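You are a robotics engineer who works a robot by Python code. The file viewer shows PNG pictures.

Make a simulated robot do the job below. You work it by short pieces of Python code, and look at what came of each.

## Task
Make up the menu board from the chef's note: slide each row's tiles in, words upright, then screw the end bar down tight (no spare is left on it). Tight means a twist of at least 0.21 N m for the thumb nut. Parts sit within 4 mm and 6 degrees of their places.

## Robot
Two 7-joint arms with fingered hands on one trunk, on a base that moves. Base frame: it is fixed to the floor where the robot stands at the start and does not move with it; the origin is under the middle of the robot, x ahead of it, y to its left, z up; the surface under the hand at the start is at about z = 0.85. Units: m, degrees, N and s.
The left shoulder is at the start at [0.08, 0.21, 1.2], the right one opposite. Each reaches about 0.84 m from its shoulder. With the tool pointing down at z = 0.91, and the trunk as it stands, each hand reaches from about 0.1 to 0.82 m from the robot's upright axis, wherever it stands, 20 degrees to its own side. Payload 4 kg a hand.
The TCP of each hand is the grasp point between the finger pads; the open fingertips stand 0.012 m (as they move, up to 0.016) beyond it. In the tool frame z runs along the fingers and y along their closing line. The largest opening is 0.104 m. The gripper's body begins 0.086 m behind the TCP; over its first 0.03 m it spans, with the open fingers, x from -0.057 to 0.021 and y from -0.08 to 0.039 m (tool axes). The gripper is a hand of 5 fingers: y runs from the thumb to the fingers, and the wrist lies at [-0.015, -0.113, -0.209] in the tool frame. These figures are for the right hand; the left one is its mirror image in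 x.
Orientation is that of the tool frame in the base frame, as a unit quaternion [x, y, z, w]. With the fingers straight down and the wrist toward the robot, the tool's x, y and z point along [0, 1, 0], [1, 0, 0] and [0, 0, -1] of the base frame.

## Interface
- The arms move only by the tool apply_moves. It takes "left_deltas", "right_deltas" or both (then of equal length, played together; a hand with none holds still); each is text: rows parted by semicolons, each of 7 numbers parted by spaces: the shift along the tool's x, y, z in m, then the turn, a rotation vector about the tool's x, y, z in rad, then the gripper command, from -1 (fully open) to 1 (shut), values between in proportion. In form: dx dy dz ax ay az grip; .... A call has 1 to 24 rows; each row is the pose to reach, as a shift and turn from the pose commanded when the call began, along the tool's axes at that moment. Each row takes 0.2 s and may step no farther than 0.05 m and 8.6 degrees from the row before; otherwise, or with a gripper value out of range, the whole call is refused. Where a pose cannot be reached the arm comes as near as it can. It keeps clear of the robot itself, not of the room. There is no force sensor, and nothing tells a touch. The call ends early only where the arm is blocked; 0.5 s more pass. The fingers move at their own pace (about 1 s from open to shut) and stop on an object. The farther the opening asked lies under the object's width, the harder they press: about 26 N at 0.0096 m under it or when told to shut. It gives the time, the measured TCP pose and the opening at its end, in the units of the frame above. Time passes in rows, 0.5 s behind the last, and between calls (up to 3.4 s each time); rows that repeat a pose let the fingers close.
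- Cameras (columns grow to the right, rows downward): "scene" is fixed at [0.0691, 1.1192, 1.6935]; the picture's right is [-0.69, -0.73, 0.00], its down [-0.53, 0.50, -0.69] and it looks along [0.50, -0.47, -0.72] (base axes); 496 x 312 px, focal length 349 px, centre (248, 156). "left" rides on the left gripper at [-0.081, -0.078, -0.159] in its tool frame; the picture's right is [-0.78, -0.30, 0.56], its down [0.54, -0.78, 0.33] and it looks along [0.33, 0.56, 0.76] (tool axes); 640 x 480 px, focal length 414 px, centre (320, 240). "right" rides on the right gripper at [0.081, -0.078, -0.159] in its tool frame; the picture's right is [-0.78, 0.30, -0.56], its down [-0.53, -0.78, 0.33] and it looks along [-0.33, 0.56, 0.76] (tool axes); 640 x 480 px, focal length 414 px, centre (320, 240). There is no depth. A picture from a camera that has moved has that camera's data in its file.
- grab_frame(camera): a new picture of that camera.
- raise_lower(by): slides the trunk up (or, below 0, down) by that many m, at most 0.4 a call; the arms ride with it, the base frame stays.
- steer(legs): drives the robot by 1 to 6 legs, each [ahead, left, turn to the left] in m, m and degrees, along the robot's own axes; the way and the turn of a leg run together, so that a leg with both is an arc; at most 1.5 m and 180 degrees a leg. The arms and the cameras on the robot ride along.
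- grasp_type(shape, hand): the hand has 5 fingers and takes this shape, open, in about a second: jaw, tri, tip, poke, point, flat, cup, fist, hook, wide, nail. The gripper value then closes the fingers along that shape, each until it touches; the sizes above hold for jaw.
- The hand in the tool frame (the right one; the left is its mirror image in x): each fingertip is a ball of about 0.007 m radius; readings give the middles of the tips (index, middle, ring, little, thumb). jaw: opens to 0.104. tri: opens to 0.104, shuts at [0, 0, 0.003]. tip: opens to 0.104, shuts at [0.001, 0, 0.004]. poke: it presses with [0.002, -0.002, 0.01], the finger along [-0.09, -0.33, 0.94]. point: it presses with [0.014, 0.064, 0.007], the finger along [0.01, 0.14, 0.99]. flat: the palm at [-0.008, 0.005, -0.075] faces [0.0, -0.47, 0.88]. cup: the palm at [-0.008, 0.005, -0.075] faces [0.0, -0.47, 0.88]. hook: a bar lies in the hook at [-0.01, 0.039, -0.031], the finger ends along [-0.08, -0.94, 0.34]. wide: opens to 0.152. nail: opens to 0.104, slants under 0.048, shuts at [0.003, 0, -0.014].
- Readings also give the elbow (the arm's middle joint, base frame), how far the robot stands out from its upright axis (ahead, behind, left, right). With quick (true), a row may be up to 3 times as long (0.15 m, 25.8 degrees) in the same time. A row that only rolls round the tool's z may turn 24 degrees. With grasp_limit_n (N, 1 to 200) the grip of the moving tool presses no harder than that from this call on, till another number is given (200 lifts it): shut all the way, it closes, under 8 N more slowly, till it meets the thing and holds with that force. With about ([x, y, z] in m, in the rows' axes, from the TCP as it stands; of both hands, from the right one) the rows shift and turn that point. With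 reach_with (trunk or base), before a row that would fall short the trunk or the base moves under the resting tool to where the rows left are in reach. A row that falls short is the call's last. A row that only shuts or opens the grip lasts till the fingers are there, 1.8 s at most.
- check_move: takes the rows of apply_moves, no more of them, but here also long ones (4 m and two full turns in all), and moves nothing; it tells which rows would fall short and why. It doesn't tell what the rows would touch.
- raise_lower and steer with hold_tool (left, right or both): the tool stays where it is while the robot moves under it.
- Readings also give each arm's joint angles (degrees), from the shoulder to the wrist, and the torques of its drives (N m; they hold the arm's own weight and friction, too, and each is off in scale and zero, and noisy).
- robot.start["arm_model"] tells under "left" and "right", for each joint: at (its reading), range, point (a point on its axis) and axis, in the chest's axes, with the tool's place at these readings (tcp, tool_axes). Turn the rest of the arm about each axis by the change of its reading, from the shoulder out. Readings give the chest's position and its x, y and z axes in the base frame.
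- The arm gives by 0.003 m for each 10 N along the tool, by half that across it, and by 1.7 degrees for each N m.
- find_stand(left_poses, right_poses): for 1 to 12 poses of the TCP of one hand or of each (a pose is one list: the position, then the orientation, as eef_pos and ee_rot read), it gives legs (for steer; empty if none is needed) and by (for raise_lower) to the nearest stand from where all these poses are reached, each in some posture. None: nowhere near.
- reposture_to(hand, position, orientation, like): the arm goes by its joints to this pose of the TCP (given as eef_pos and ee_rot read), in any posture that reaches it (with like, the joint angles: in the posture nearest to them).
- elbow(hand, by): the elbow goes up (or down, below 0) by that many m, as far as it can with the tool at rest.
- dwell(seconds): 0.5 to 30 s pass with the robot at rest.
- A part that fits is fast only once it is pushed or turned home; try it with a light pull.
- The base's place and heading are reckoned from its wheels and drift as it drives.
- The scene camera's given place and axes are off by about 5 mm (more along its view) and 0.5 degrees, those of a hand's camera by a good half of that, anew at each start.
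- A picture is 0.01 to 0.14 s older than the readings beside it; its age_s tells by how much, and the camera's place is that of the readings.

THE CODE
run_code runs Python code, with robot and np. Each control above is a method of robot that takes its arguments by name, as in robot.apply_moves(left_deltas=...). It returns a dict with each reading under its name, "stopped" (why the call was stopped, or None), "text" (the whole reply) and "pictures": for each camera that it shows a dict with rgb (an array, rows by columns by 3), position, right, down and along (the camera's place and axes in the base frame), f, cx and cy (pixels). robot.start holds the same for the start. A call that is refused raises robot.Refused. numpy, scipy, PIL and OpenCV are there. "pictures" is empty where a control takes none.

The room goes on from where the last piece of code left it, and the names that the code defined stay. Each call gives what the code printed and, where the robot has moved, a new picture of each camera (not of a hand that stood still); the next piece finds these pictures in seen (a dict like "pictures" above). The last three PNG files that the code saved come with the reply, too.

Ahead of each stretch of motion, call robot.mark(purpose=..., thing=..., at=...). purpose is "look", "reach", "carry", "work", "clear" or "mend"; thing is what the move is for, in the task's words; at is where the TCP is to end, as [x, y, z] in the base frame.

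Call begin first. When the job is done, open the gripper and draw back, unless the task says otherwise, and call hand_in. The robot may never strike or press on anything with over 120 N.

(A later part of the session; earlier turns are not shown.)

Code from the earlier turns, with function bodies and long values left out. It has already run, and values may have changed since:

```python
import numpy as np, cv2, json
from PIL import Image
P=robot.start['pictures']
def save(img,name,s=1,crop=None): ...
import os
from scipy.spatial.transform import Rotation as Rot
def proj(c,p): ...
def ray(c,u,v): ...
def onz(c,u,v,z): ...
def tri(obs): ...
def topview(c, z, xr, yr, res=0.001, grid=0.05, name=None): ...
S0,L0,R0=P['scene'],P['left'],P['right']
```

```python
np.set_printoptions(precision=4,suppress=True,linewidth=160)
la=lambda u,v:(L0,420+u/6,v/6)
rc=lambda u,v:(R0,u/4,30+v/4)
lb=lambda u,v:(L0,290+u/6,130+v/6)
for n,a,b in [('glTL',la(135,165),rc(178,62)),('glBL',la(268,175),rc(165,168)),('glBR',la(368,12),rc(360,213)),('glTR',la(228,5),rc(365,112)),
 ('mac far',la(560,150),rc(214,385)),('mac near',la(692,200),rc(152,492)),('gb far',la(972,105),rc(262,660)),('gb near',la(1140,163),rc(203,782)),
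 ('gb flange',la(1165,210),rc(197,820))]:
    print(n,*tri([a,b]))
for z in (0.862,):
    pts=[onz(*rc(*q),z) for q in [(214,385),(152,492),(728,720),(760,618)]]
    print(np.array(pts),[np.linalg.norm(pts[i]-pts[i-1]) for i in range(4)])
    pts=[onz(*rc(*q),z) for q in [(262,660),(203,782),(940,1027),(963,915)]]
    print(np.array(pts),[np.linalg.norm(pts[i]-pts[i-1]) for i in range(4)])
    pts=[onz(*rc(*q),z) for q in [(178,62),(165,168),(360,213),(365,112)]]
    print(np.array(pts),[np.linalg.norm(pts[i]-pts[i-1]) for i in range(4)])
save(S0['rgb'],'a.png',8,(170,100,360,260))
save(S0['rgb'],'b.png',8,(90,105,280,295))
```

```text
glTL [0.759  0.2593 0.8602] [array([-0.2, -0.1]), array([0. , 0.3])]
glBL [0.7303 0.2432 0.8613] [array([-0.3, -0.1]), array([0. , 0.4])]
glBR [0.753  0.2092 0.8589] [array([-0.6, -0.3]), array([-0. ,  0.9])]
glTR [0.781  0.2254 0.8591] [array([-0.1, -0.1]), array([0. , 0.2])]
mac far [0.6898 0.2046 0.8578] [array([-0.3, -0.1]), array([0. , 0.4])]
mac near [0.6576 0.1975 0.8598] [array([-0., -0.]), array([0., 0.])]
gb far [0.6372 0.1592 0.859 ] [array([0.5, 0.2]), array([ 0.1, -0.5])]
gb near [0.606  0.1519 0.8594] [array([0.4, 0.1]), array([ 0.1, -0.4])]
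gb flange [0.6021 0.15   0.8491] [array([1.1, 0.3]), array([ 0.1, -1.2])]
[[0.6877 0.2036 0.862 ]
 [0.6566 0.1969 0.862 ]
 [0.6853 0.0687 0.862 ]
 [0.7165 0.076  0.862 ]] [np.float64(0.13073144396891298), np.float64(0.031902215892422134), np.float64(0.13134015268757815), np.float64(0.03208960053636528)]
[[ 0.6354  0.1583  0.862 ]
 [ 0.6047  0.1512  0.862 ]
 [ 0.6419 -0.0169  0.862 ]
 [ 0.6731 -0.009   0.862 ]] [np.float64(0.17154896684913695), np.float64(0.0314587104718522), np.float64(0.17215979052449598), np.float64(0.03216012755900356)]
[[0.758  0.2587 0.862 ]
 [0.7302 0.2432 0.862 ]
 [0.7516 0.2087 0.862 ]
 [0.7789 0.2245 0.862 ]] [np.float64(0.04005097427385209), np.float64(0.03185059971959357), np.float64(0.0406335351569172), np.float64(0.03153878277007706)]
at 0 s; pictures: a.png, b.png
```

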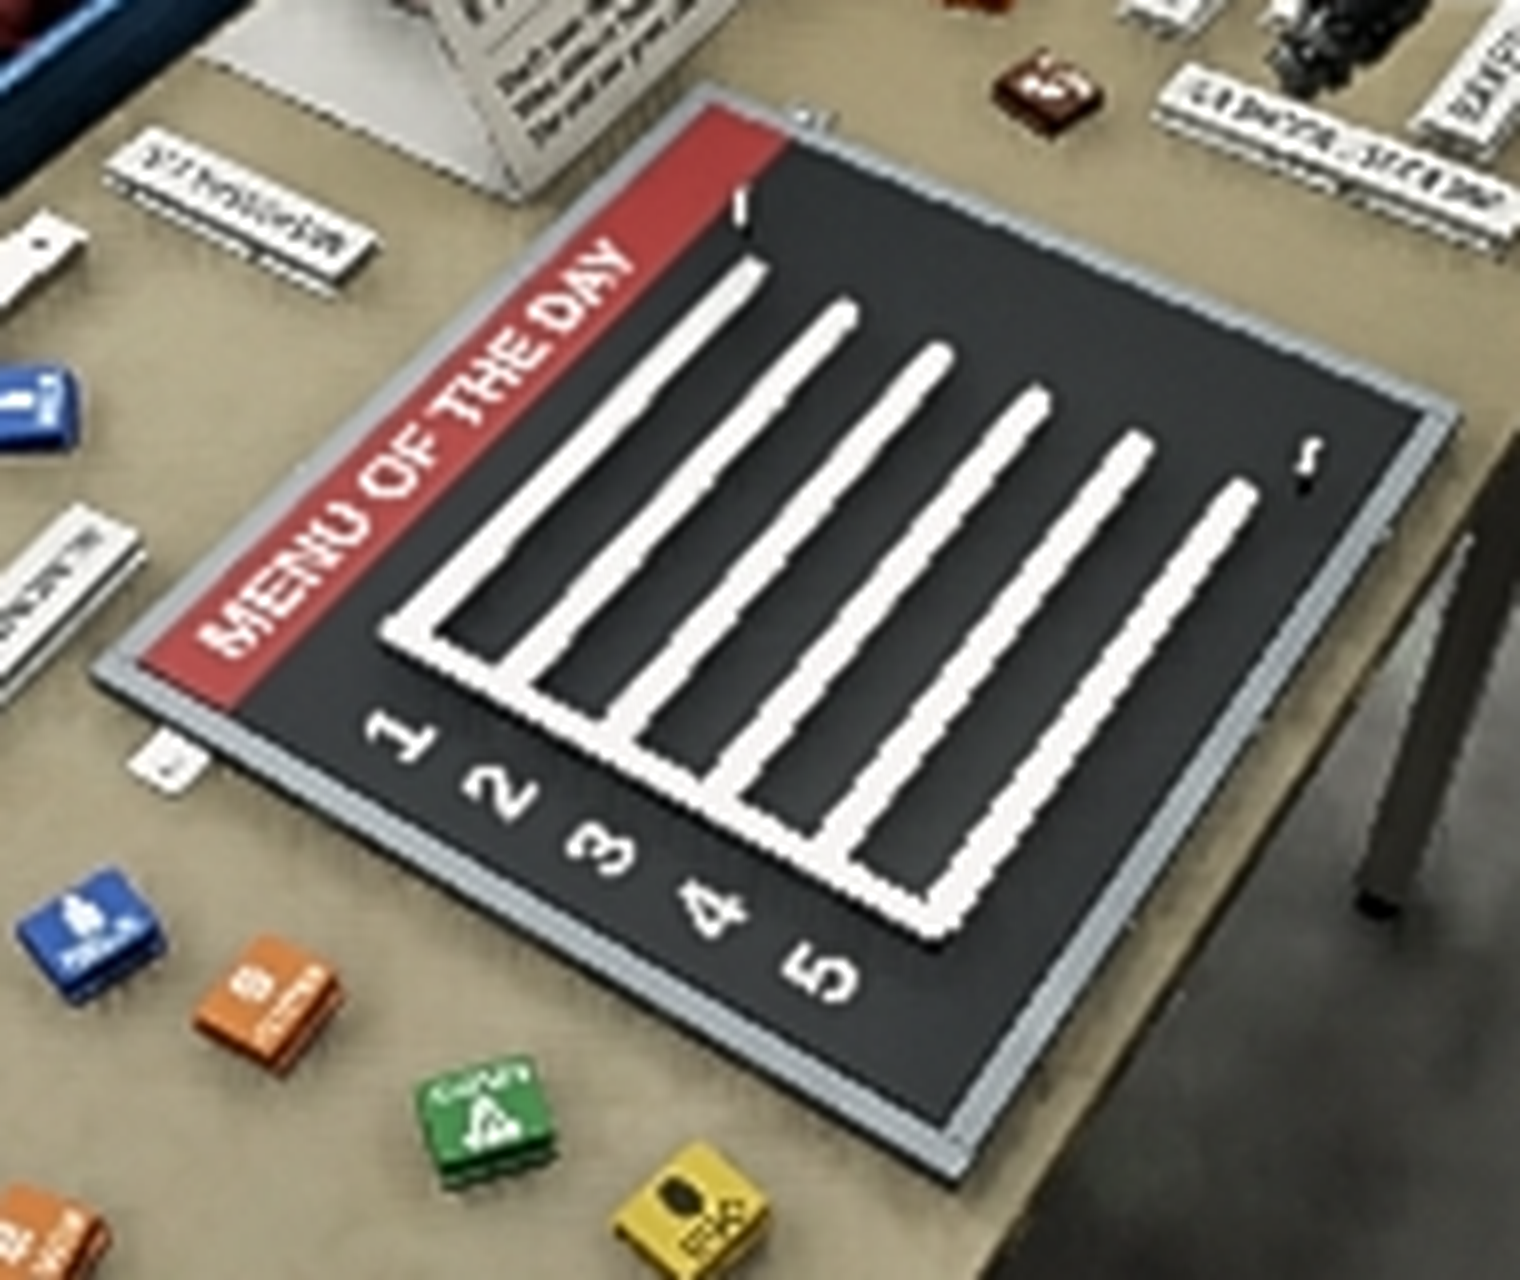

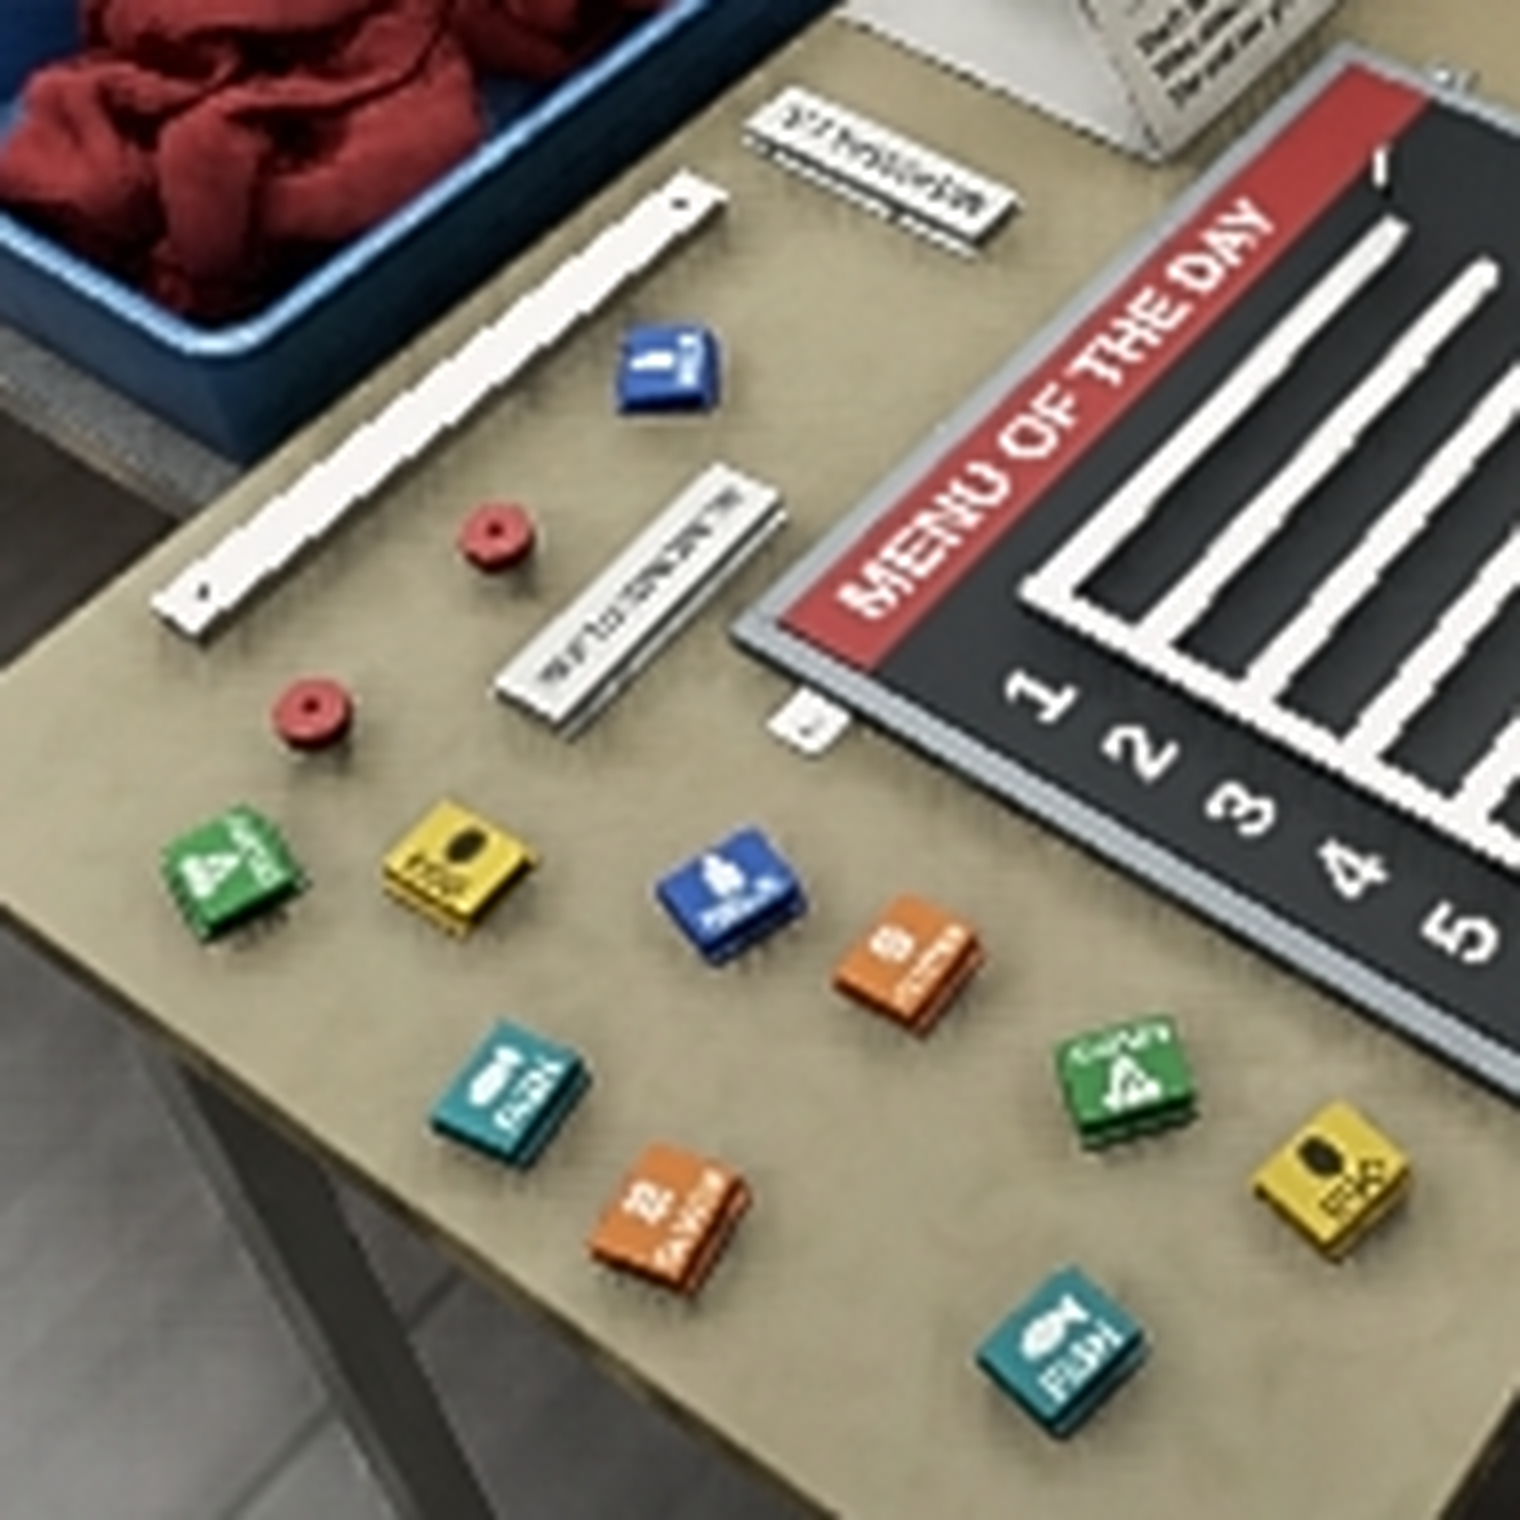

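```python
AM=robot.start['arm_model']
def rot(ax,deg): return Rot.from_rotvec(np.asarray(ax)/np.linalg.norm(ax)*np.radians(deg)).as_matrix()
def fk_raw(h,q):
    m=AM[h]; R=np.eye(3); t=np.zeros(3); pts=[];axs=[]
    for i in range(7):
        p=np.array(m['point'][i]); a=np.array(m['axis'][i])
        pts.append(R@p+t); axs.append(R@a)
        Ri=rot(a,q[i]-m['at'][i]); ti=p-Ri@p
        t=R@ti+t; R=R@Ri
    return R@np.array(m['tcp'])+t, R@np.array(m['tool_axes']).T, np.array(pts), np.array(axs)
for h in ('left','right'):
    p,R,pts,axs=fk_raw(h,np.zeros(7)); print(h,p,'\n',R,'\n',pts,'\n',axs)
# triangulate scene + left for the board
sa=lambda u,v:(S0,170+u/8,100+v/8)
for n,a,b in [('stud far top',sa(742,190),lb(188,95)),('stud far base',sa(745,238),lb(258,160)),('stud near top',sa(1315,442),lb(1017,998)),('stud near base',sa(1302,487),lb(1075,1045)),
  ('rail0',sa(760,260),lb(232,238)),('rail1',sa(851,302),lb(338,358)),('rail2',sa(948,346),lb(454,490)),('rail3',sa(1043,390),lb(587,642)),('rail4',sa(1143,436),lb(738,815)),('rail5',sa(1248,484),lb(908,1010)),
  ('corner near',sa(1465,412),(L0,1147/2,541/2)),('corner far',sa(706,82),(L0,700/2,174/2))]:
    print(n,*tri([a,b]))
```

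```text
left [ 0.0438  0.1943 -0.8349] 
 [[-0.0002  0.8    -0.6   ]
 [ 1.      0.0011  0.0012]
 [ 0.0016 -0.6    -0.8   ]] 
 [[ 0.077   0.2079  0.0706]
 [ 0.0772  0.208   0.0006]
 [ 0.0774  0.2081 -0.0894]
 [ 0.0578  0.2085 -0.2994]
 [ 0.078   0.2086 -0.3954]
 [ 0.0786  0.2089 -0.5994]
 [ 0.0788  0.209  -0.6694]] 
 [[-0.0023 -0.0017  1.    ]
 [ 0.0001 -1.     -0.0016]
 [-0.0022 -0.0016  0.9999]
 [ 0.0001 -1.     -0.0016]
 [-0.0022 -0.0015  1.    ]
 [ 0.0002 -1.     -0.0016]
 [-0.0023 -0.0016  1.    ]]
right [ 0.0439 -0.1956 -0.8354] 
 [[-0.0002  0.8    -0.6   ]
 [ 1.      0.0012  0.0013]
 [ 0.0017 -0.6    -0.8   ]] 
 [[ 0.077  -0.2121  0.0699]
 [ 0.0772 -0.212  -0.0001]
 [ 0.0774 -0.2119 -0.0901]
 [ 0.0579 -0.2115 -0.3001]
 [ 0.0782 -0.2113 -0.396 ]
 [ 0.0786 -0.211  -0.6   ]
 [ 0.0788 -0.2109 -0.67  ]] 
 [[ 0.0023  0.0017 -1.    ]
 [ 0.     -1.0001 -0.0017]
 [ 0.0024  0.0017 -1.    ]
 [ 0.0001 -1.     -0.0017]
 [ 0.0024  0.0017 -1.    ]
 [ 0.0002 -1.     -0.0017]
 [ 0.0023  0.0017 -1.    ]]
stud far top [0.6939 0.4592 0.8957] [array([0.4, 1.1]), array([-1.5, -2.9])]
stud far base [0.6912 0.4588 0.8697] [array([0.4, 1. ]), array([-1.4, -2.6])]
stud near top [0.4322 0.4015 0.8994] [array([0.7, 0.6]), array([-2. , -2.5])]
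stud near base [0.4317 0.4015 0.8728] [array([0.9, 0.8]), array([-2.6, -3.2])]
rail0 [0.6713 0.4696 0.8765] [array([0.5, 1.1]), array([-1.6, -2.9])]
rail1 [0.6265 0.4597 0.8763] [array([0.6, 1.1]), array([-1.6, -2.9])]
rail2 [0.5807 0.4496 0.8774] [array([0.5, 0.8]), array([-1.4, -2.3])]
rail3 [0.5365 0.4399 0.8771] [array([0.6, 0.8]), array([-1.7, -2.6])]
rail4 [0.4915 0.4301 0.8772] [array([0.7, 0.8]), array([-1.9, -2.6])]
rail5 [0.4464 0.4203 0.8779] [array([0.6, 0.6]), array([-1.7, -2.2])]
corner near [0.415  0.314  0.8682] [array([0.6, 0.4]), array([-2.1, -2.1])]
corner far [0.782  0.3942 0.8669] [array([0.3, 1.1]), array([-1.3, -2.9])]
at 0 s; pictures: none, as the robot has not moved
```

```python
def Rz(d): c,s=np.cos(np.radians(d)),np.sin(np.radians(d)); return np.array([[c,-s,0],[s,c,0],[0,0,1]])
def Ry(d): c,s=np.cos(np.radians(d)),np.sin(np.radians(d)); return np.array([[c,0,s],[0,1,0],[-s,0,c]])
def Rx(d): c,s=np.cos(np.radians(d)),np.sin(np.radians(d)); return np.array([[1,0,0],[0,c,-s],[0,s,c]])
RD=np.array([[0,1,0],[1,0,0],[0,0,-1.]])
def Rtool(yaw,pitch=0,roll=0): # yaw about base z; pitch>0: fingers point forward
    return Rz(yaw)@Ry(-pitch)@Rx(roll)@RD
LIM=np.array(AM['left']['range'])
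def ik_all(h,p,R,psis=np.arange(-180,180,5)):
    # p,R in chest frame. returns list of q
    sg=1 if h=='left' else -1
    Sh=np.array([0.0772,0.208 if h=='left' else -0.212,0.])
    R0_=np.array([[0,0.8,-0.6],[1,0,0],[0,-0.6,-0.8]])
    W=p+R@np.array([0.015*sg,-0.113,-0.209])
    d=W-Sh; D=np.linalg.norm(d)
    l=np.hypot(0.3,0.02)
    if D>2*l-1e-3: return []
    off=np.degrees(np.arctan(0.02/0.3))
    bend=2*np.degrees(np.arccos(D/2/l)); q4=bend+2*off-0  # elbow offset is behind
    q4=bend-2*off
    e0=np.array([-0.02,0,-0.3]); w0=e0+Ry(-q4)@np.array([0.02,0,-0.3])
    n=d/D; u=np.array([0,0,-1.])-n*(-n[2]); u/=np.linalg.norm(u); v=np.cross(n,u)
    n0=w0/np.linalg.norm(w0); u0=e0-n0*(e0@n0); u0/=np.linalg.norm(u0)
    A0=np.stack([n0,u0,np.cross(n0,u0)],1)
    out=[]
    for ps in psis:
        ue=u*np.cos(np.radians(ps))+v*np.sin(np.radians(ps))*sg
        Rs=np.stack([n,ue,np.cross(n,ue)],1)@A0.T
        Rw=(Rs@Ry(-q4)).T@R@R0_.T
        def zyz(M):
            b=np.degrees(np.arccos(np.clip(M[2,2],-1,1))); a=np.degrees(np.arctan2(M[1,2],M[0,2])); c=np.degrees(np.arctan2(M[2,1],-M[2,0]))
            w=lambda x:(x+180)%360-180
            return [(a,b,c),(w(a+180),-b,w(c+180))]
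        for a in zyz(Rs):
            for b in zyz(Rw):
                q=np.array([sg*a[0],-a[1],sg*a[2],q4,sg*b[0],-b[1],sg*b[2]])
                m=min((q-LIM[:,0]).min(),(LIM[:,1]-q).min())
                if m>=0: out.append((ps,q,m,Sh+Rs@e0))
    return out
for h in ('left','right'):
    m=AM[h]
    for s in ik_all(h,np.array(m['tcp'])+[0,0,-0.002],np.array(m['tool_axes']).T,np.arange(-180,180,10)): print(h,s[0],s[1].round(0),round(s[2]),s[3], np.abs(fk_raw(h,s[1])[0]-m['tcp']).max().round(4))
```

```text
left -110 [  -8.  117.   84.  109.  -82.  -94. -101.] 7 [0.3391 0.1521 0.1366] 0.0008
left -110 [ -8. 117.  84. 109.  98.  94.  79.] 7 [0.3391 0.1521 0.1366] 0.0009
left -100 [  -6.  109.   79.  109.  -76. -102. -100.] 13 [0.3574 0.1566 0.0962] 0.0008
left -100 [ -6. 109.  79. 109. 104. 102.  80.] 13 [0.3574 0.1566 0.0962] 0.0009
left -90 [  -4.  102.   73.  109.  -69. -110.  -97.] 5 [0.3699 0.1661 0.0546] 0.0008
left -90 [ -4. 102.  73. 109. 111. 110.  83.] 5 [0.3699 0.1661 0.0546] 0.0009
left 30 [  79.   63.  -32.  109.   66. -112.    1.] 3 [ 0.1165  0.4637 -0.1532] 0.0008
left 40 [  86.   67.  -41.  109.   73. -105.    4.] 10 [ 0.0824  0.4794 -0.1292] 0.0008
left 50 [ 92.  73. -49. 109.  79. -97.   6.] 15 [ 0.051   0.4905 -0.0996] 0.0008
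left 60 [ 97.  80. -56. 109.  85. -89.   7.] 10 [ 0.0231  0.4964 -0.0654] 0.0008
left 70 [102.  87. -62. 109.  91. -81.   7.] 5 [-0.0003  0.4972 -0.0275] 0.0008
left 80 [105.  94. -68. 109.  97. -73.   6.] 2 [-0.0185  0.4927  0.0129] 0.0008
right -120 [ -72.  121.  103.   85. -116.  -45.  -10.] 3 [0.1362 0.0377 0.1568] 0.0011
right -120 [-72. 121. 103.  85.  64.  45. 170.] 2 [0.1362 0.0377 0.1568] 0.001
right -110 [ -74.  114.   95.   85. -107.  -51.  -13.] 10 [0.1357 0.0558 0.1235] 0.0011
right -110 [-74. 114.  95.  85.  73.  51. 167.] 5 [0.1357 0.0558 0.1235] 0.001
right -100 [-74. 107.  87.  85. -98. -58. -15.] 17 [0.1388 0.0688 0.088 ] 0.0011
right -100 [-74. 107.  87.  85.  82.  58. 165.] 7 [0.1388 0.0688 0.088 ] 0.001
right -90 [-73. 101.  80.  85. -90. -65. -15.] 23 [0.1453 0.0763 0.0514] 0.001
right -90 [-73. 101.  80.  85.  90.  65. 165.] 7 [0.1453 0.0763 0.0514] 0.0009
right -80 [-71.  94.  73.  85. -83. -71. -15.] 30 [0.1551 0.078  0.0149] 0.001
right -80 [-71.  94.  73.  85.  97.  71. 165.] 7 [0.1551 0.078  0.0149] 0.0009
right -70 [-69.  88.  66.  85. -76. -78. -14.] 36 [ 0.1678  0.0739 -0.0206] 0.001
right -70 [-69.  88.  66.  85. 104.  78. 166.] 6 [ 0.1678  0.0739 -0.0206] 0.0009
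right -60 [-66.  82.  58.  85. -69. -84. -11.] 31 [ 0.1831  0.0642 -0.0539] 0.001
right -60 [-66.  82.  58.  85. 111.  84. 169.] 3 [ 0.1831  0.0642 -0.0539] 0.0009
right -50 [-62.  76.  50.  85. -62. -91.  -9.] 24 [ 0.2005  0.0491 -0.084 ] 0.001
right -50 [-62.  76.  50.  85. 118.  91. 171.] 1 [ 0.2005  0.0491 -0.084 ] 0.0009
right -40 [-57.  71.  41.  85. -54. -96.  -5.] 19 [ 0.2195  0.029  -0.1099] 0.001
right -30 [ -51.   67.   32.   85.  -46. -101.   -1.] 14 [ 0.2394  0.0046 -0.131 ] 0.001
right -20 [ -44.   64.   22.   85.  -38. -106.    4.] 9 [ 0.2598 -0.0233 -0.1465] 0.001
right -10 [ -37.   62.   11.   85.  -28. -110.   10.] 5 [ 0.2799 -0.054  -0.156 ] 0.001
right -10 [ -37.   62.   11.   85.  152.  110. -170.] 2 [ 0.2799 -0.054  -0.156 ] 0.001
right 0 [ -29.   62.   -0.   85.  -19. -112.   17.] 3 [ 0.2992 -0.0865 -0.1592] 0.001
right 0 [ -29.   62.   -0.   85.  161.  112. -163.] 3 [ 0.2992 -0.0865 -0.1592] 0.001
right 10 [ -22.   62.  -11.   85.   -8. -114.   24.] 1 [ 0.3171 -0.1198 -0.156 ] 0.0011
right 20 [ -15.   64.  -22.   85.    2. -114.   32.] 1 [ 0.333  -0.1528 -0.1465] 0.0011
right 30 [  -8.   67.  -32.   85.   12. -114.   39.] 1 [ 0.3464 -0.1847 -0.131 ] 0.0011
right 40 [  -2.   71.  -41.   85.   22. -111.   46.] 4 [ 0.357  -0.2144 -0.1099] 0.0011
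right 40 [  -2.   71.  -41.   85. -158.  111. -134.] 4 [ 0.357  -0.2144 -0.1099] 0.001
right 50 [   3.   76.  -50.   85.   32. -108.   52.] 7 [ 0.3644 -0.241  -0.084 ] 0.0011
right 50 [   3.   76.  -50.   85. -148.  108. -128.] 7 [ 0.3644 -0.241  -0.084 ] 0.001
right 60 [   7.   82.  -58.   85.   41. -104.   58.] 11 [ 0.3684 -0.2637 -0.0539] 0.0012
right 60 [   7.   82.  -58.   85. -139.  104. -122.] 11 [ 0.3684 -0.2637 -0.0539] 0.001
right 70 [  10.   88.  -66.   85.   49. -100.   63.] 15 [ 0.3689 -0.2818 -0.0206] 0.0012
right 70 [  10.   88.  -66.   85. -131.  100. -117.] 15 [ 0.3689 -0.2818 -0.0206] 0.0011
right 80 [ 12.  94. -73.  85.  57. -94.  67.] 21 [ 0.3659 -0.2948  0.0149] 0.0012
right 80 [  12.   94.  -73.   85. -123.   94. -113.] 21 [ 0.3659 -0.2948  0.0149] 0.0011
right 90 [ 14. 101. -80.  85.  65. -88.  70.] 23 [ 0.3593 -0.3023  0.0514] 0.0012
right 90 [  14.  101.  -80.   85. -115.   88. -110.] 23 [ 0.3593 -0.3023  0.0514] 0.0011
right 100 [ 15. 107. -87.  85.  72. -82.  73.] 17 [ 0.3496 -0.304   0.088 ] 0.0012
right 100 [  15.  107.  -87.   85. -108.   82. -107.] 17 [ 0.3496 -0.304   0.088 ] 0.0011
right 110 [ 15. 114. -95.  85.  79. -75.  74.] 10 [ 0.3368 -0.2999  0.1235] 0.0012
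right 110 [  15.  114.  -95.   85. -101.   75. -106.] 10 [ 0.3368 -0.2999  0.1235] 0.0011
right 120 [  13.  121. -103.   85.   86.  -69.   75.] 3 [ 0.3216 -0.2902  0.1568] 0.0012
right 120 [  13.  121. -103.   85.  -94.   69. -105.] 3 [ 0.3216 -0.2902  0.1568] 0.001
at 0 s; pictures: none, as the robot has not moved
```

```python
def yawmap(h,x,y,dz,pitch=0,z=0.87):
    s=''
    for yaw in range(-240,241,15):
        sol=[q for q in ik_all(h,np.array([x,y,z-1.2-dz]),Rtool(yaw,pitch),np.arange(-30,130,10)) if q[1][5]<0 and q[2]>4]
        s+=('|' if yaw%90==0 else '')+('#' if len(sol)>3 else '+' if sol else '.')
    return s
print(' '*26,''.join(('|' if y%90==0 else '')+('0' if y==0 else ' ') for y in range(-240,241,15)))
for dz in (0,0.1,0.2):
  for x,y in [(0.35,-0.05),(0.5,-0.05),(0.6,-0.05),(0.35,-0.35),(0.5,-0.35),(0.62,-0.35),(0.75,-0.25),(0.35,0.3),(0.5,0.3),(0.6,0.25)]:
    print(f'right dz{dz:.1f} {x:.2f} {y:+.2f}    ',yawmap('right',x,y,dz))
  print()
```

```text
|      |      |0     |      |     
right dz0.0 0.35 -0.05     ####|####++|..+###|######|######|####+
right dz0.0 0.50 -0.05     ####|#+...+|######|######|######|#+...
right dz0.0 0.60 -0.05     ....|......|######|######|##....|.....
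right dz0.0 0.35 -0.35     ####|++..+#|######|######|######|++..+
right dz0.0 0.50 -0.35     ##++|..++##|######|######|####++|..++#
right dz0.0 0.62 -0.35     ....|.....#|######|######|......|.....
right dz0.0 0.75 -0.25     ....|......|...###|##....|......|.....
right dz0.0 0.35 +0.30     ##..|......|....##|######|####..|.....
right dz0.0 0.50 +0.30     ....|......|......|.#####|......|.....
right dz0.0 0.60 +0.25     ....|......|......|..#...|......|.....

right dz0.1 0.35 -0.05     ####|#####.|+#####|######|######|#####
right dz0.1 0.50 -0.05     ###.|...###|######|######|#####.|...##
right dz0.1 0.60 -0.05     ....|......|.#####|######|#.....|.....
right dz0.1 0.35 -0.35     ####|##.+##|######|######|######|##.+#
right dz0.1 0.50 -0.35     ##..|######|######|######|####..|#####
right dz0.1 0.62 -0.35     ....|......|######|####..|......|.....
right dz0.1 0.75 -0.25     ....|......|......|......|......|.....
right dz0.1 0.35 +0.30     #...|......|.....#|######|###...|.....
right dz0.1 0.50 +0.30     ....|......|......|..##..|......|.....
right dz0.1 0.60 +0.25     ....|......|......|......|......|.....

right dz0.2 0.35 -0.05     ####|####+#|######|######|######|####+
right dz0.2 0.50 -0.05     #...|......|######|######|###...|.....
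right dz0.2 0.60 -0.05     ....|......|...###|#####.|......|.....
right dz0.2 0.35 -0.35     ####|#+####|######|######|######|#+###
right dz0.2 0.50 -0.35     ....|...###|######|######|......|...##
right dz0.2 0.62 -0.35     ....|......|.#####|###...|......|.....
right dz0.2 0.75 -0.25     ....|......|......|......|......|.....
right dz0.2 0.35 +0.30     ....|......|......|.#####|#.....|.....
right dz0.2 0.50 +0.30     ....|......|......|......|......|.....
right dz0.2 0.60 +0.25     ....|......|......|......|......|.....
at 0 s; pictures: none, as the robot has not moved
```

```python
HB=12.4
ea=np.array([np.cos(np.radians(HB)),np.sin(np.radians(HB)),0]); eb=np.array([-ea[1],ea[0],0])
AB=lambda p:np.array([np.dot(p[:2],ea[:2]),np.dot(p[:2],eb[:2])])
def onplane(c,u,v,n,d):
    r=ray(c,u,v); t=(d-c['position']@n)/(r@n); return c['position']+t*r
bl=onz(L0,587/2,275/2,0.85); br=onz(R0,932/4,30+248/4,0.85); print('card bottom',AB(bl),AB(br))
sbl=onz(S0,705/3,375/3,0.857); print(AB(sbl))
tl=onplane(S0,587/3,140/3,eb,AB(sbl)[1]); print('card top left',AB(tl),tl[2])
for u,v in [(1345,850),(1385,775),(1210,650),(1125,745),(1120,860)]:
    print(u,v,[onz(S0,u/3,v/3,z)[:2] for z in (0.15,0.25,0.35)])
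print('table edge',AB(onz(L0,640,255,0.85)),AB(onz(L0,395,452,0.85)),AB(onz(R0,0,458,0.85)),AB(onz(R0,245,477,0.85)))
print('legs',AB(onz(S0,1027/3,640/3,0.)),AB(onz(S0,458/3,925/3,0.)), 'far corner',AB(onz(S0,216/3,612/3,0.857)))
items={'LENTIL':(0.548,0.215,-78),'MAC':(0.687,0.136,192),'HAKE':(0.54,0.083,12),'NUTS':(0.668,0.28,90),'GLU_R':(0.755,0.234,32),'EGG_R':(0.806,0.15,-40),'CEL_R':(0.773,0.055,138),'MILK_R':(0.935,0.033,40),
'MEAT':(0.865,0.61,102),'FLAN':(0.73,0.825,192),'MILK_F':(0.825,0.75,55),'MILK_N':(0.595,0.88,0),'GLU_1':(0.53,0.855,15),'GLU_2':(0.508,0.97,25),'CEL_N':(0.447,0.825,160),'CEL_F':(0.727,1.005,88),
'EGG_F':(0.672,0.945,-80),'EGG_N':(0.372,0.803,0),'FISH_N':(0.388,0.905,2),'FISH_F':(0.582,0.98,20),'BAR':(0.875,0.815,12),'NUT1':(0.79,0.85,0),'NUT2':(0.765,0.948,0)}
for k,v in items.items(): print(k,AB(np.array(v)),round((v[2]-HB+180)%360-180))
for q in [(232,238),(338,358),(454,490),(587,642),(738,815),(908,1010),(258,160),(1075,1045)]: print(AB(onz(*lb(*q),0.866)))
```

```text
card bottom [0.8793 0.3265] [ 0.8776 -0.0958]
[0.8828 0.3198]
card top left [1.031  0.3198] 1.1199039979033203
1345 850 [array([-0.0648, -0.0025]), array([-0.0561,  0.0702]), array([-0.0475,  0.1428])]
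1385 775 [array([-0.0526, -0.168 ]), array([-0.0447, -0.0846]), array([-0.0368, -0.0012])]
1210 650 [array([ 0.2604, -0.1794]), array([ 0.248 , -0.0952]), array([ 0.2356, -0.0111])]
1125 745 [array([0.2605, 0.0877]), array([0.2481, 0.1546]), array([0.2357, 0.2214])]
1120 860 [array([0.1597, 0.2585]), array([0.1539, 0.3143]), array([0.148, 0.37 ])]
table edge [0.4517 0.1724] [0.4509 0.447 ] [ 0.4493 -0.0171] [ 0.4542 -0.2103]
legs [ 0.5061 -0.1817] [1.0277 0.8249] far corner [1.0728 0.872 ]
LENTIL [0.5814 0.0923] -90
MAC [ 0.7002 -0.0147] 180
HAKE [ 0.5452 -0.0349] 0
NUTS [0.7125 0.13  ] 78
GLU_R [0.7876 0.0664] 20
EGG_R [ 0.8194 -0.0266] -52
CEL_R [ 0.7668 -0.1123] 126
MILK_R [ 0.9203 -0.1685] 28
MEAT [0.9758 0.41  ] 90
FLAN [0.8901 0.649 ] 180
MILK_F [0.9668 0.5553] 43
MILK_N [0.7701 0.7317] -12
GLU_1 [0.7012 0.7212] 3
GLU_2 [0.7044 0.8383] 13
CEL_N [0.6137 0.7098] 148
CEL_F [0.9258 0.8254] 76
EGG_F [0.8592 0.7787] -92
EGG_N [0.5358 0.7044] -12
FISH_N [0.5733 0.8006] -10
FISH_F [0.7789 0.8322] 8
BAR [1.0296 0.6081] 0
NUT1 [0.9541 0.6605] -12
NUT2 [0.9507 0.7616] -12
[0.7611 0.3166]
[0.7145 0.3163]
[0.6686 0.3162]
[0.6217 0.3161]
[0.5746 0.3161]
[0.5282 0.3161]
[0.7721 0.3009]
[0.5063 0.3001]
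at 0 s; pictures: none, as the robot has not moved
```

```python
import itertools,time,functools
@functools.lru_cache(None)
def feas_c(h,ix,iy,iz,yaw):
    sol=[q for q in ik_all(h,np.array([ix*0.01,iy*0.01,iz*0.01]),Rtool(yaw),np.arange(-10,110,15)) if q[1][5]<0 and q[2]>5 and q[1][3]>15]
    return len(sol)
def feas(h,st,a,b,yaw,z=0.87):
    a0,b0,hd,dz=st
    p=Rz(-hd)@np.array([a-a0,b-b0,0])
    y=(yaw-hd+180)%360-180
    return feas_c(h,int(round(p[0]/0.02)*2),int(round(p[1]/0.02)*2),int(round((z-1.2-dz)*100)),int(round(y/10)*10))>=2
ROWA=[0.738,0.6915,0.645,0.598,0.5515]
jobs={ # name:(hand,[(a,b,yaw)...])
'LENT':('right',[(0.55,0.09,-90),(0.738,0.17,0),(0.738,0.30,0)]),
'MAC0':('right',[(0.70,0.01,0),(0.69,0.2,180),(0.69,0.3,180)]),
'MAC180':('right',[(0.70,0.01,180),(0.69,0.2,0),(0.69,0.3,0)]),
'HAKE':('right',[(0.545,-0.06,0),(0.645,0.3,0)]),
'NUTS':('right',[(0.7125,0.13,78),(0.55,0.3,0)]),
'GLUR':('right',[(0.788,0.066,20),(0.738,0.3,0)]),
'EGGR':('right',[(0.82,-0.027,-52),(0.55,0.3,0)]),
'CELR':('right',[(0.767,-0.112,126),(0.738,0.3,0)]),
'MEAT':('left',[(0.976,0.41,-90),(0.598,0.2,180),(0.598,0.3,180)]),
'FLAN':('left',[(0.89,0.65,0),(0.55,0.2,180),(0.55,0.3,180)]),
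'MILKF':('left',[(0.967,0.555,43),(0.69,0.26,0),(0.55,0.26,0)]),
'MILKN':('left',[(0.77,0.73,-12),(0.69,0.26,0)]),
'GLU2':('left',[(0.704,0.84,13),(0.69,0.26,0)]),
'CELN':('left',[(0.614,0.71,148),(0.645,0.26,0)]),
'CELF':('left',[(0.926,0.825,76),(0.598,0.26,0)]),
'EGGF':('left',[(0.86,0.78,-92),(0.69,0.26,0)]),
'EGGN':('left',[(0.536,0.70,-12),(0.69,0.26,0)]),
'BAR':('left',[(1.03,0.608,0),(0.64,0.30,-90)]),
'NUT':('left',[(0.95,0.76,0),(0.77,0.30,0),(0.506,0.3,0)]),
}
t=time.time();res=[]
for st in itertools.product((0.2,0.25,0.3),(0.1,0.2,0.3,0.4,0.5,0.6),(-45,-30,-15,0,15,30,45),(0.0,0.06)):
    ok=[k for k,(h,ps) in jobs.items() if all(feas(h,st,*p) for p in ps)]
    res.append((len(ok),st,ok))
    if time.time()-t>100: print('cut');break
for a0 in (0.2,0.25,0.3):
    for r in sorted([r for r in res if r[1][0]==a0],key=lambda r:-r[0])[:8]: print(r[0],r[1],'missing',[k for k in jobs if k not in r[2]])
for k in ('MEAT','MAC0','MAC180','CELR','CELF','BAR','FLAN','MILKF'):
    print(k,[r[1] for r in res if k in r[2] and r[1][0]<=0.25][:40])
```

```text
12 (0.2, 0.4, -30, 0.0) missing ['MAC0', 'MAC180', 'EGGR', 'CELR', 'MEAT', 'CELN', 'EGGF']
11 (0.2, 0.2, 15, 0.06) missing ['LENT', 'MEAT', 'FLAN', 'MILKF', 'CELF', 'EGGF', 'BAR', 'NUT']
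11 (0.2, 0.4, -30, 0.06) missing ['MAC0', 'MAC180', 'NUTS', 'EGGR', 'CELR', 'MEAT', 'CELN', 'EGGF']
11 (0.2, 0.4, -15, 0.06) missing ['MAC0', 'MAC180', 'CELR', 'MEAT', 'CELN', 'CELF', 'EGGF', 'BAR']
11 (0.2, 0.5, -45, 0.0) missing ['MAC0', 'MAC180', 'NUTS', 'GLUR', 'EGGR', 'CELR', 'MEAT', 'CELN']
11 (0.2, 0.5, -30, 0.0) missing ['MAC0', 'MAC180', 'NUTS', 'GLUR', 'EGGR', 'CELR', 'MEAT', 'CELN']
11 (0.2, 0.5, -15, 0.0) missing ['MAC0', 'MAC180', 'CELR', 'MEAT', 'FLAN', 'CELN', 'EGGF', 'BAR']
10 (0.2, 0.2, -15, 0.06) missing ['LENT', 'MAC0', 'MAC180', 'CELR', 'MEAT', 'CELF', 'EGGF', 'BAR', 'NUT']
13 (0.25, 0.4, -30, 0.06) missing ['MAC0', 'MAC180', 'CELR', 'MEAT', 'CELN', 'EGGF']
13 (0.25, 0.4, -15, 0.06) missing ['MAC0', 'MAC180', 'CELR', 'MEAT', 'CELN', 'EGGF']
13 (0.25, 0.5, -30, 0.06) missing ['MAC0', 'MAC180', 'EGGR', 'CELR', 'MEAT', 'CELN']
13 (0.25, 0.5, -15, 0.0) missing ['MAC0', 'MAC180', 'CELR', 'MEAT', 'CELN', 'EGGN']
13 (0.25, 0.5, -15, 0.06) missing ['MAC0', 'MAC180', 'CELR', 'MEAT', 'FLAN', 'CELN']
12 (0.25, 0.2, 0, 0.06) missing ['LENT', 'MAC0', 'MEAT', 'CELF', 'EGGF', 'BAR', 'NUT']
12 (0.25, 0.3, -45, 0.06) missing ['MAC0', 'MAC180', 'EGGR', 'CELR', 'CELN', 'EGGF', 'NUT']
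12 (0.25, 0.3, -30, 0.06) missing ['LENT', 'MAC0', 'MAC180', 'CELR', 'MEAT', 'CELN', 'EGGF']
16 (0.3, 0.5, -15, 0.06) missing ['MAC0', 'CELR', 'MEAT']
15 (0.3, 0.3, 0, 0.06) missing ['LENT', 'MEAT', 'CELN', 'EGGF']
15 (0.3, 0.4, -30, 0.06) missing ['MAC180', 'CELR', 'CELN', 'NUT']
15 (0.3, 0.5, -30, 0.06) missing ['MAC0', 'MAC180', 'CELR', 'CELN']
14 (0.3, 0.2, -15, 0.06) missing ['LENT', 'MAC0', 'MEAT', 'EGGF', 'NUT']
14 (0.3, 0.3, -45, 0.06) missing ['MAC0', 'MAC180', 'CELR', 'CELN', 'EGGF']
14 (0.3, 0.4, -15, 0.06) missing ['LENT', 'MAC180', 'CELR', 'MEAT', 'CELN']
14 (0.3, 0.4, 0, 0.06) missing ['MAC180', 'CELR', 'MEAT', 'CELN', 'EGGF']
MEAT [(0.25, 0.3, -45, 0.0), (0.25, 0.3, -45, 0.06), (0.25, 0.4, -45, 0.0), (0.25, 0.4, -45, 0.06), (0.25, 0.4, -30, 0.0), (0.25, 0.5, -45, 0.0), (0.25, 0.5, -45, 0.06), (0.25, 0.6, -45, 0.0)]
MAC0 [(0.2, 0.1, 30, 0.0), (0.2, 0.1, 30, 0.06), (0.2, 0.1, 45, 0.0), (0.2, 0.1, 45, 0.06), (0.2, 0.2, 15, 0.0), (0.2, 0.2, 15, 0.06), (0.2, 0.2, 30, 0.0), (0.2, 0.2, 30, 0.06), (0.2, 0.2, 45, 0.0), (0.2, 0.2, 45, 0.06), (0.2, 0.3, 15, 0.0), (0.2, 0.3, 15, 0.06), (0.2, 0.3, 30, 0.06), (0.2, 0.3, 45, 0.06), (0.2, 0.4, 0, 0.06), (0.2, 0.4, 15, 0.06), (0.2, 0.4, 30, 0.06), (0.25, 0.1, 30, 0.0), (0.25, 0.1, 30, 0.06), (0.25, 0.1, 45, 0.0), (0.25, 0.1, 45, 0.06), (0.25, 0.2, 15, 0.0), (0.25, 0.2, 15, 0.06), (0.25, 0.2, 30, 0.0), (0.25, 0.2, 30, 0.06), (0.25, 0.2, 45, 0.0), (0.25, 0.2, 45, 0.06), (0.25, 0.3, 0, 0.0), (0.25, 0.3, 0, 0.06), (0.25, 0.3, 15, 0.0), (0.25, 0.3, 15, 0.06), (0.25, 0.3, 30, 0.0), (0.25, 0.3, 30, 0.06), (0.25, 0.3, 45, 0.0), (0.25, 0.3, 45, 0.06), (0.25, 0.4, 0, 0.06), (0.25, 0.4, 15, 0.06), (0.25, 0.4, 30, 0.06)]
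MAC180 [(0.2, 0.1, 0, 0.06), (0.2, 0.1, 15, 0.0), (0.2, 0.1, 15, 0.06), (0.2, 0.1, 30, 0.0), (0.2, 0.1, 30, 0.06), (0.2, 0.1, 45, 0.06), (0.2, 0.2, 0, 0.06), (0.2, 0.2, 15, 0.06), (0.2, 0.2, 30, 0.06), (0.2, 0.5, 30, 0.06), (0.2, 0.5, 45, 0.06), (0.25, 0.1, 0, 0.0), (0.25, 0.1, 0, 0.06), (0.25, 0.1, 15, 0.0), (0.25, 0.1, 15, 0.06), (0.25, 0.1, 30, 0.0), (0.25, 0.1, 30, 0.06), (0.25, 0.1, 45, 0.0), (0.25, 0.1, 45, 0.06), (0.25, 0.2, -15, 0.06), (0.25, 0.2, 0, 0.06), (0.25, 0.2, 15, 0.06), (0.25, 0.2, 30, 0.06)]
CELR [(0.2, 0.1, 0, 0.0), (0.2, 0.1, 15, 0.0), (0.2, 0.1, 15, 0.06), (0.2, 0.1, 30, 0.0), (0.2, 0.1, 30, 0.06), (0.2, 0.1, 45, 0.0), (0.2, 0.1, 45, 0.06), (0.2, 0.2, 15, 0.0), (0.2, 0.2, 15, 0.06), (0.2, 0.2, 30, 0.0), (0.2, 0.2, 30, 0.06), (0.2, 0.2, 45, 0.0), (0.2, 0.2, 45, 0.06), (0.25, 0.1, 0, 0.0), (0.25, 0.1, 0, 0.06), (0.25, 0.1, 15, 0.0), (0.25, 0.1, 15, 0.06), (0.25, 0.1, 30, 0.0), (0.25, 0.1, 30, 0.06), (0.25, 0.2, 0, 0.0), (0.25, 0.2, 0, 0.06), (0.25, 0.2, 15, 0.0), (0.25, 0.2, 15, 0.06), (0.25, 0.2, 30, 0.0), (0.25, 0.2, 30, 0.06), (0.25, 0.3, 30, 0.06)]
CELF [(0.2, 0.3, -45, 0.0), (0.2, 0.4, -45, 0.0), (0.2, 0.4, -45, 0.06), (0.2, 0.4, -30, 0.0), (0.2, 0.4, -30, 0.06), (0.2, 0.5, -45, 0.0), (0.2, 0.5, -45, 0.06), (0.2, 0.5, -30, 0.0), (0.2, 0.5, -30, 0.06), (0.2, 0.5, -15, 0.0), (0.2, 0.5, -15, 0.06), (0.2, 0.6, -45, 0.0), (0.2, 0.6, -45, 0.06), (0.2, 0.6, -30, 0.0), (0.2, 0.6, -30, 0.06), (0.2, 0.6, -15, 0.0), (0.2, 0.6, -15, 0.06), (0.25, 0.3, -45, 0.0), (0.25, 0.3, -45, 0.06), (0.25, 0.3, -30, 0.0), (0.25, 0.3, -30, 0.06), (0.25, 0.3, -15, 0.0), (0.25, 0.3, -15, 0.06), (0.25, 0.4, -45, 0.0), (0.25, 0.4, -45, 0.06), (0.25, 0.4, -30, 0.0), (0.25, 0.4, -30, 0.06), (0.25, 0.4, -15, 0.0), (0.25, 0.4, -15, 0.06), (0.25, 0.5, -45, 0.0), (0.25, 0.5, -45, 0.06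), (0.25, 0.5, -30, 0.0), (0.25, 0.5, -30, 0.06), (0.25, 0.5, -15, 0.0), (0.25, 0.5, -15, 0.06), (0.25, 0.5, 0, 0.0), (0.25, 0.6, -45, 0.0), (0.25, 0.6, -45, 0.06), (0.25, 0.6, -30, 0.0), (0.25, 0.6, -30, 0.06)]
BAR [(0.2, 0.3, -45, 0.0), (0.2, 0.3, -30, 0.0), (0.2, 0.4, -45, 0.0), (0.2, 0.4, -45, 0.06), (0.2, 0.4, -30, 0.0), (0.2, 0.4, -30, 0.06), (0.2, 0.5, -45, 0.0), (0.2, 0.5, -45, 0.06), (0.2, 0.5, -30, 0.0), (0.2, 0.5, -30, 0.06), (0.2, 0.6, -45, 0.0), (0.2, 0.6, -45, 0.06), (0.2, 0.6, -30, 0.0), (0.25, 0.2, -30, 0.0), (0.25, 0.3, -45, 0.0), (0.25, 0.3, -45, 0.06), (0.25, 0.3, -30, 0.0), (0.25, 0.3, -30, 0.06), (0.25, 0.3, -15, 0.0), (0.25, 0.3, -15, 0.06), (0.25, 0.4, -45, 0.0), (0.25, 0.4, -45, 0.06), (0.25, 0.4, -30, 0.0), (0.25, 0.4, -30, 0.06), (0.25, 0.4, -15, 0.0), (0.25, 0.4, -15, 0.06), (0.25, 0.5, -45, 0.0), (0.25, 0.5, -45, 0.06), (0.25, 0.5, -30, 0.0), (0.25, 0.5, -30, 0.06), (0.25, 0.5, -15, 0.0), (0.25, 0.5, -15, 0.06), (0.25, 0.6, -45, 0.0), (0.25, 0.6, -45, 0.06), (0.25, 0.6, -30, 0.0), (0.25, 0.6, -30, 0.06), (0.25, 0.6, -15, 0.0)]
FLAN [(0.2, 0.1, -15, 0.0), (0.2, 0.2, -30, 0.0), (0.2, 0.2, -30, 0.06), (0.2, 0.2, -15, 0.0), (0.2, 0.2, -15, 0.06), (0.2, 0.2, 0, 0.0), (0.2, 0.2, 0, 0.06), (0.2, 0.3, -45, 0.0), (0.2, 0.3, -45, 0.06), (0.2, 0.3, -30, 0.0), (0.2, 0.3, -30, 0.06), (0.2, 0.3, -15, 0.0), (0.2, 0.3, -15, 0.06), (0.2, 0.3, 0, 0.0), (0.2, 0.3, 0, 0.06), (0.2, 0.4, -45, 0.0), (0.2, 0.4, -45, 0.06), (0.2, 0.4, -30, 0.0), (0.2, 0.4, -30, 0.06), (0.2, 0.4, -15, 0.0), (0.2, 0.4, -15, 0.06), (0.2, 0.5, -45, 0.0), (0.2, 0.5, -45, 0.06), (0.2, 0.5, -30, 0.0), (0.2, 0.5, -30, 0.06), (0.25, 0.1, -15, 0.0), (0.25, 0.1, -15, 0.06), (0.25, 0.2, -30, 0.0), (0.25, 0.2, -30, 0.06), (0.25, 0.2, -15, 0.0), (0.25, 0.2, -15, 0.06), (0.25, 0.2, 0, 0.0), (0.25, 0.2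, 0, 0.06), (0.25, 0.2, 15, 0.0), (0.25, 0.3, -45, 0.0), (0.25, 0.3, -45, 0.06), (0.25, 0.3, -30, 0.0), (0.25, 0.3, -30, 0.06), (0.25, 0.3, -15, 0.0), (0.25, 0.3, -15, 0.06)]
MILKF [(0.2, 0.1, -45, 0.06), (0.2, 0.2, -45, 0.06), (0.2, 0.2, -30, 0.0), (0.2, 0.2, -30, 0.06), (0.2, 0.2, -15, 0.0), (0.2, 0.2, -15, 0.06), (0.2, 0.3, -45, 0.0), (0.2, 0.3, -45, 0.06), (0.2, 0.3, -30, 0.0), (0.2, 0.3, -30, 0.06), (0.2, 0.3, -15, 0.0), (0.2, 0.3, -15, 0.06), (0.2, 0.4, -45, 0.0), (0.2, 0.4, -45, 0.06), (0.2, 0.4, -30, 0.0), (0.2, 0.4, -30, 0.06), (0.2, 0.4, -15, 0.0), (0.2, 0.4, -15, 0.06), (0.2, 0.5, -45, 0.0), (0.2, 0.5, -45, 0.06), (0.2, 0.5, -30, 0.0), (0.2, 0.5, -30, 0.06), (0.2, 0.5, -15, 0.0), (0.2, 0.6, -45, 0.0), (0.2, 0.6, -45, 0.06), (0.2, 0.6, -30, 0.0), (0.2, 0.6, -30, 0.06), (0.25, 0.1, -45, 0.06), (0.25, 0.1, -30, 0.06), (0.25, 0.1, -15, 0.06), (0.25, 0.2, -30, 0.06), (0.25, 0.2, -15, 0.0), (0.25, 0.2, -15, 0.06), (0.25, 0.2, 0, 0.0), (0.25, 0.2, 0, 0.06), (0.25, 0.3, -45, 0.06), (0.25, 0.3, -30, 0.0), (0.25, 0.3, -30, 0.06), (0.25, 0.3, -15, 0.0), (0.25, 0.3, -15, 0.06)]
at 0 s; pictures: none, as the robot has not moved
```

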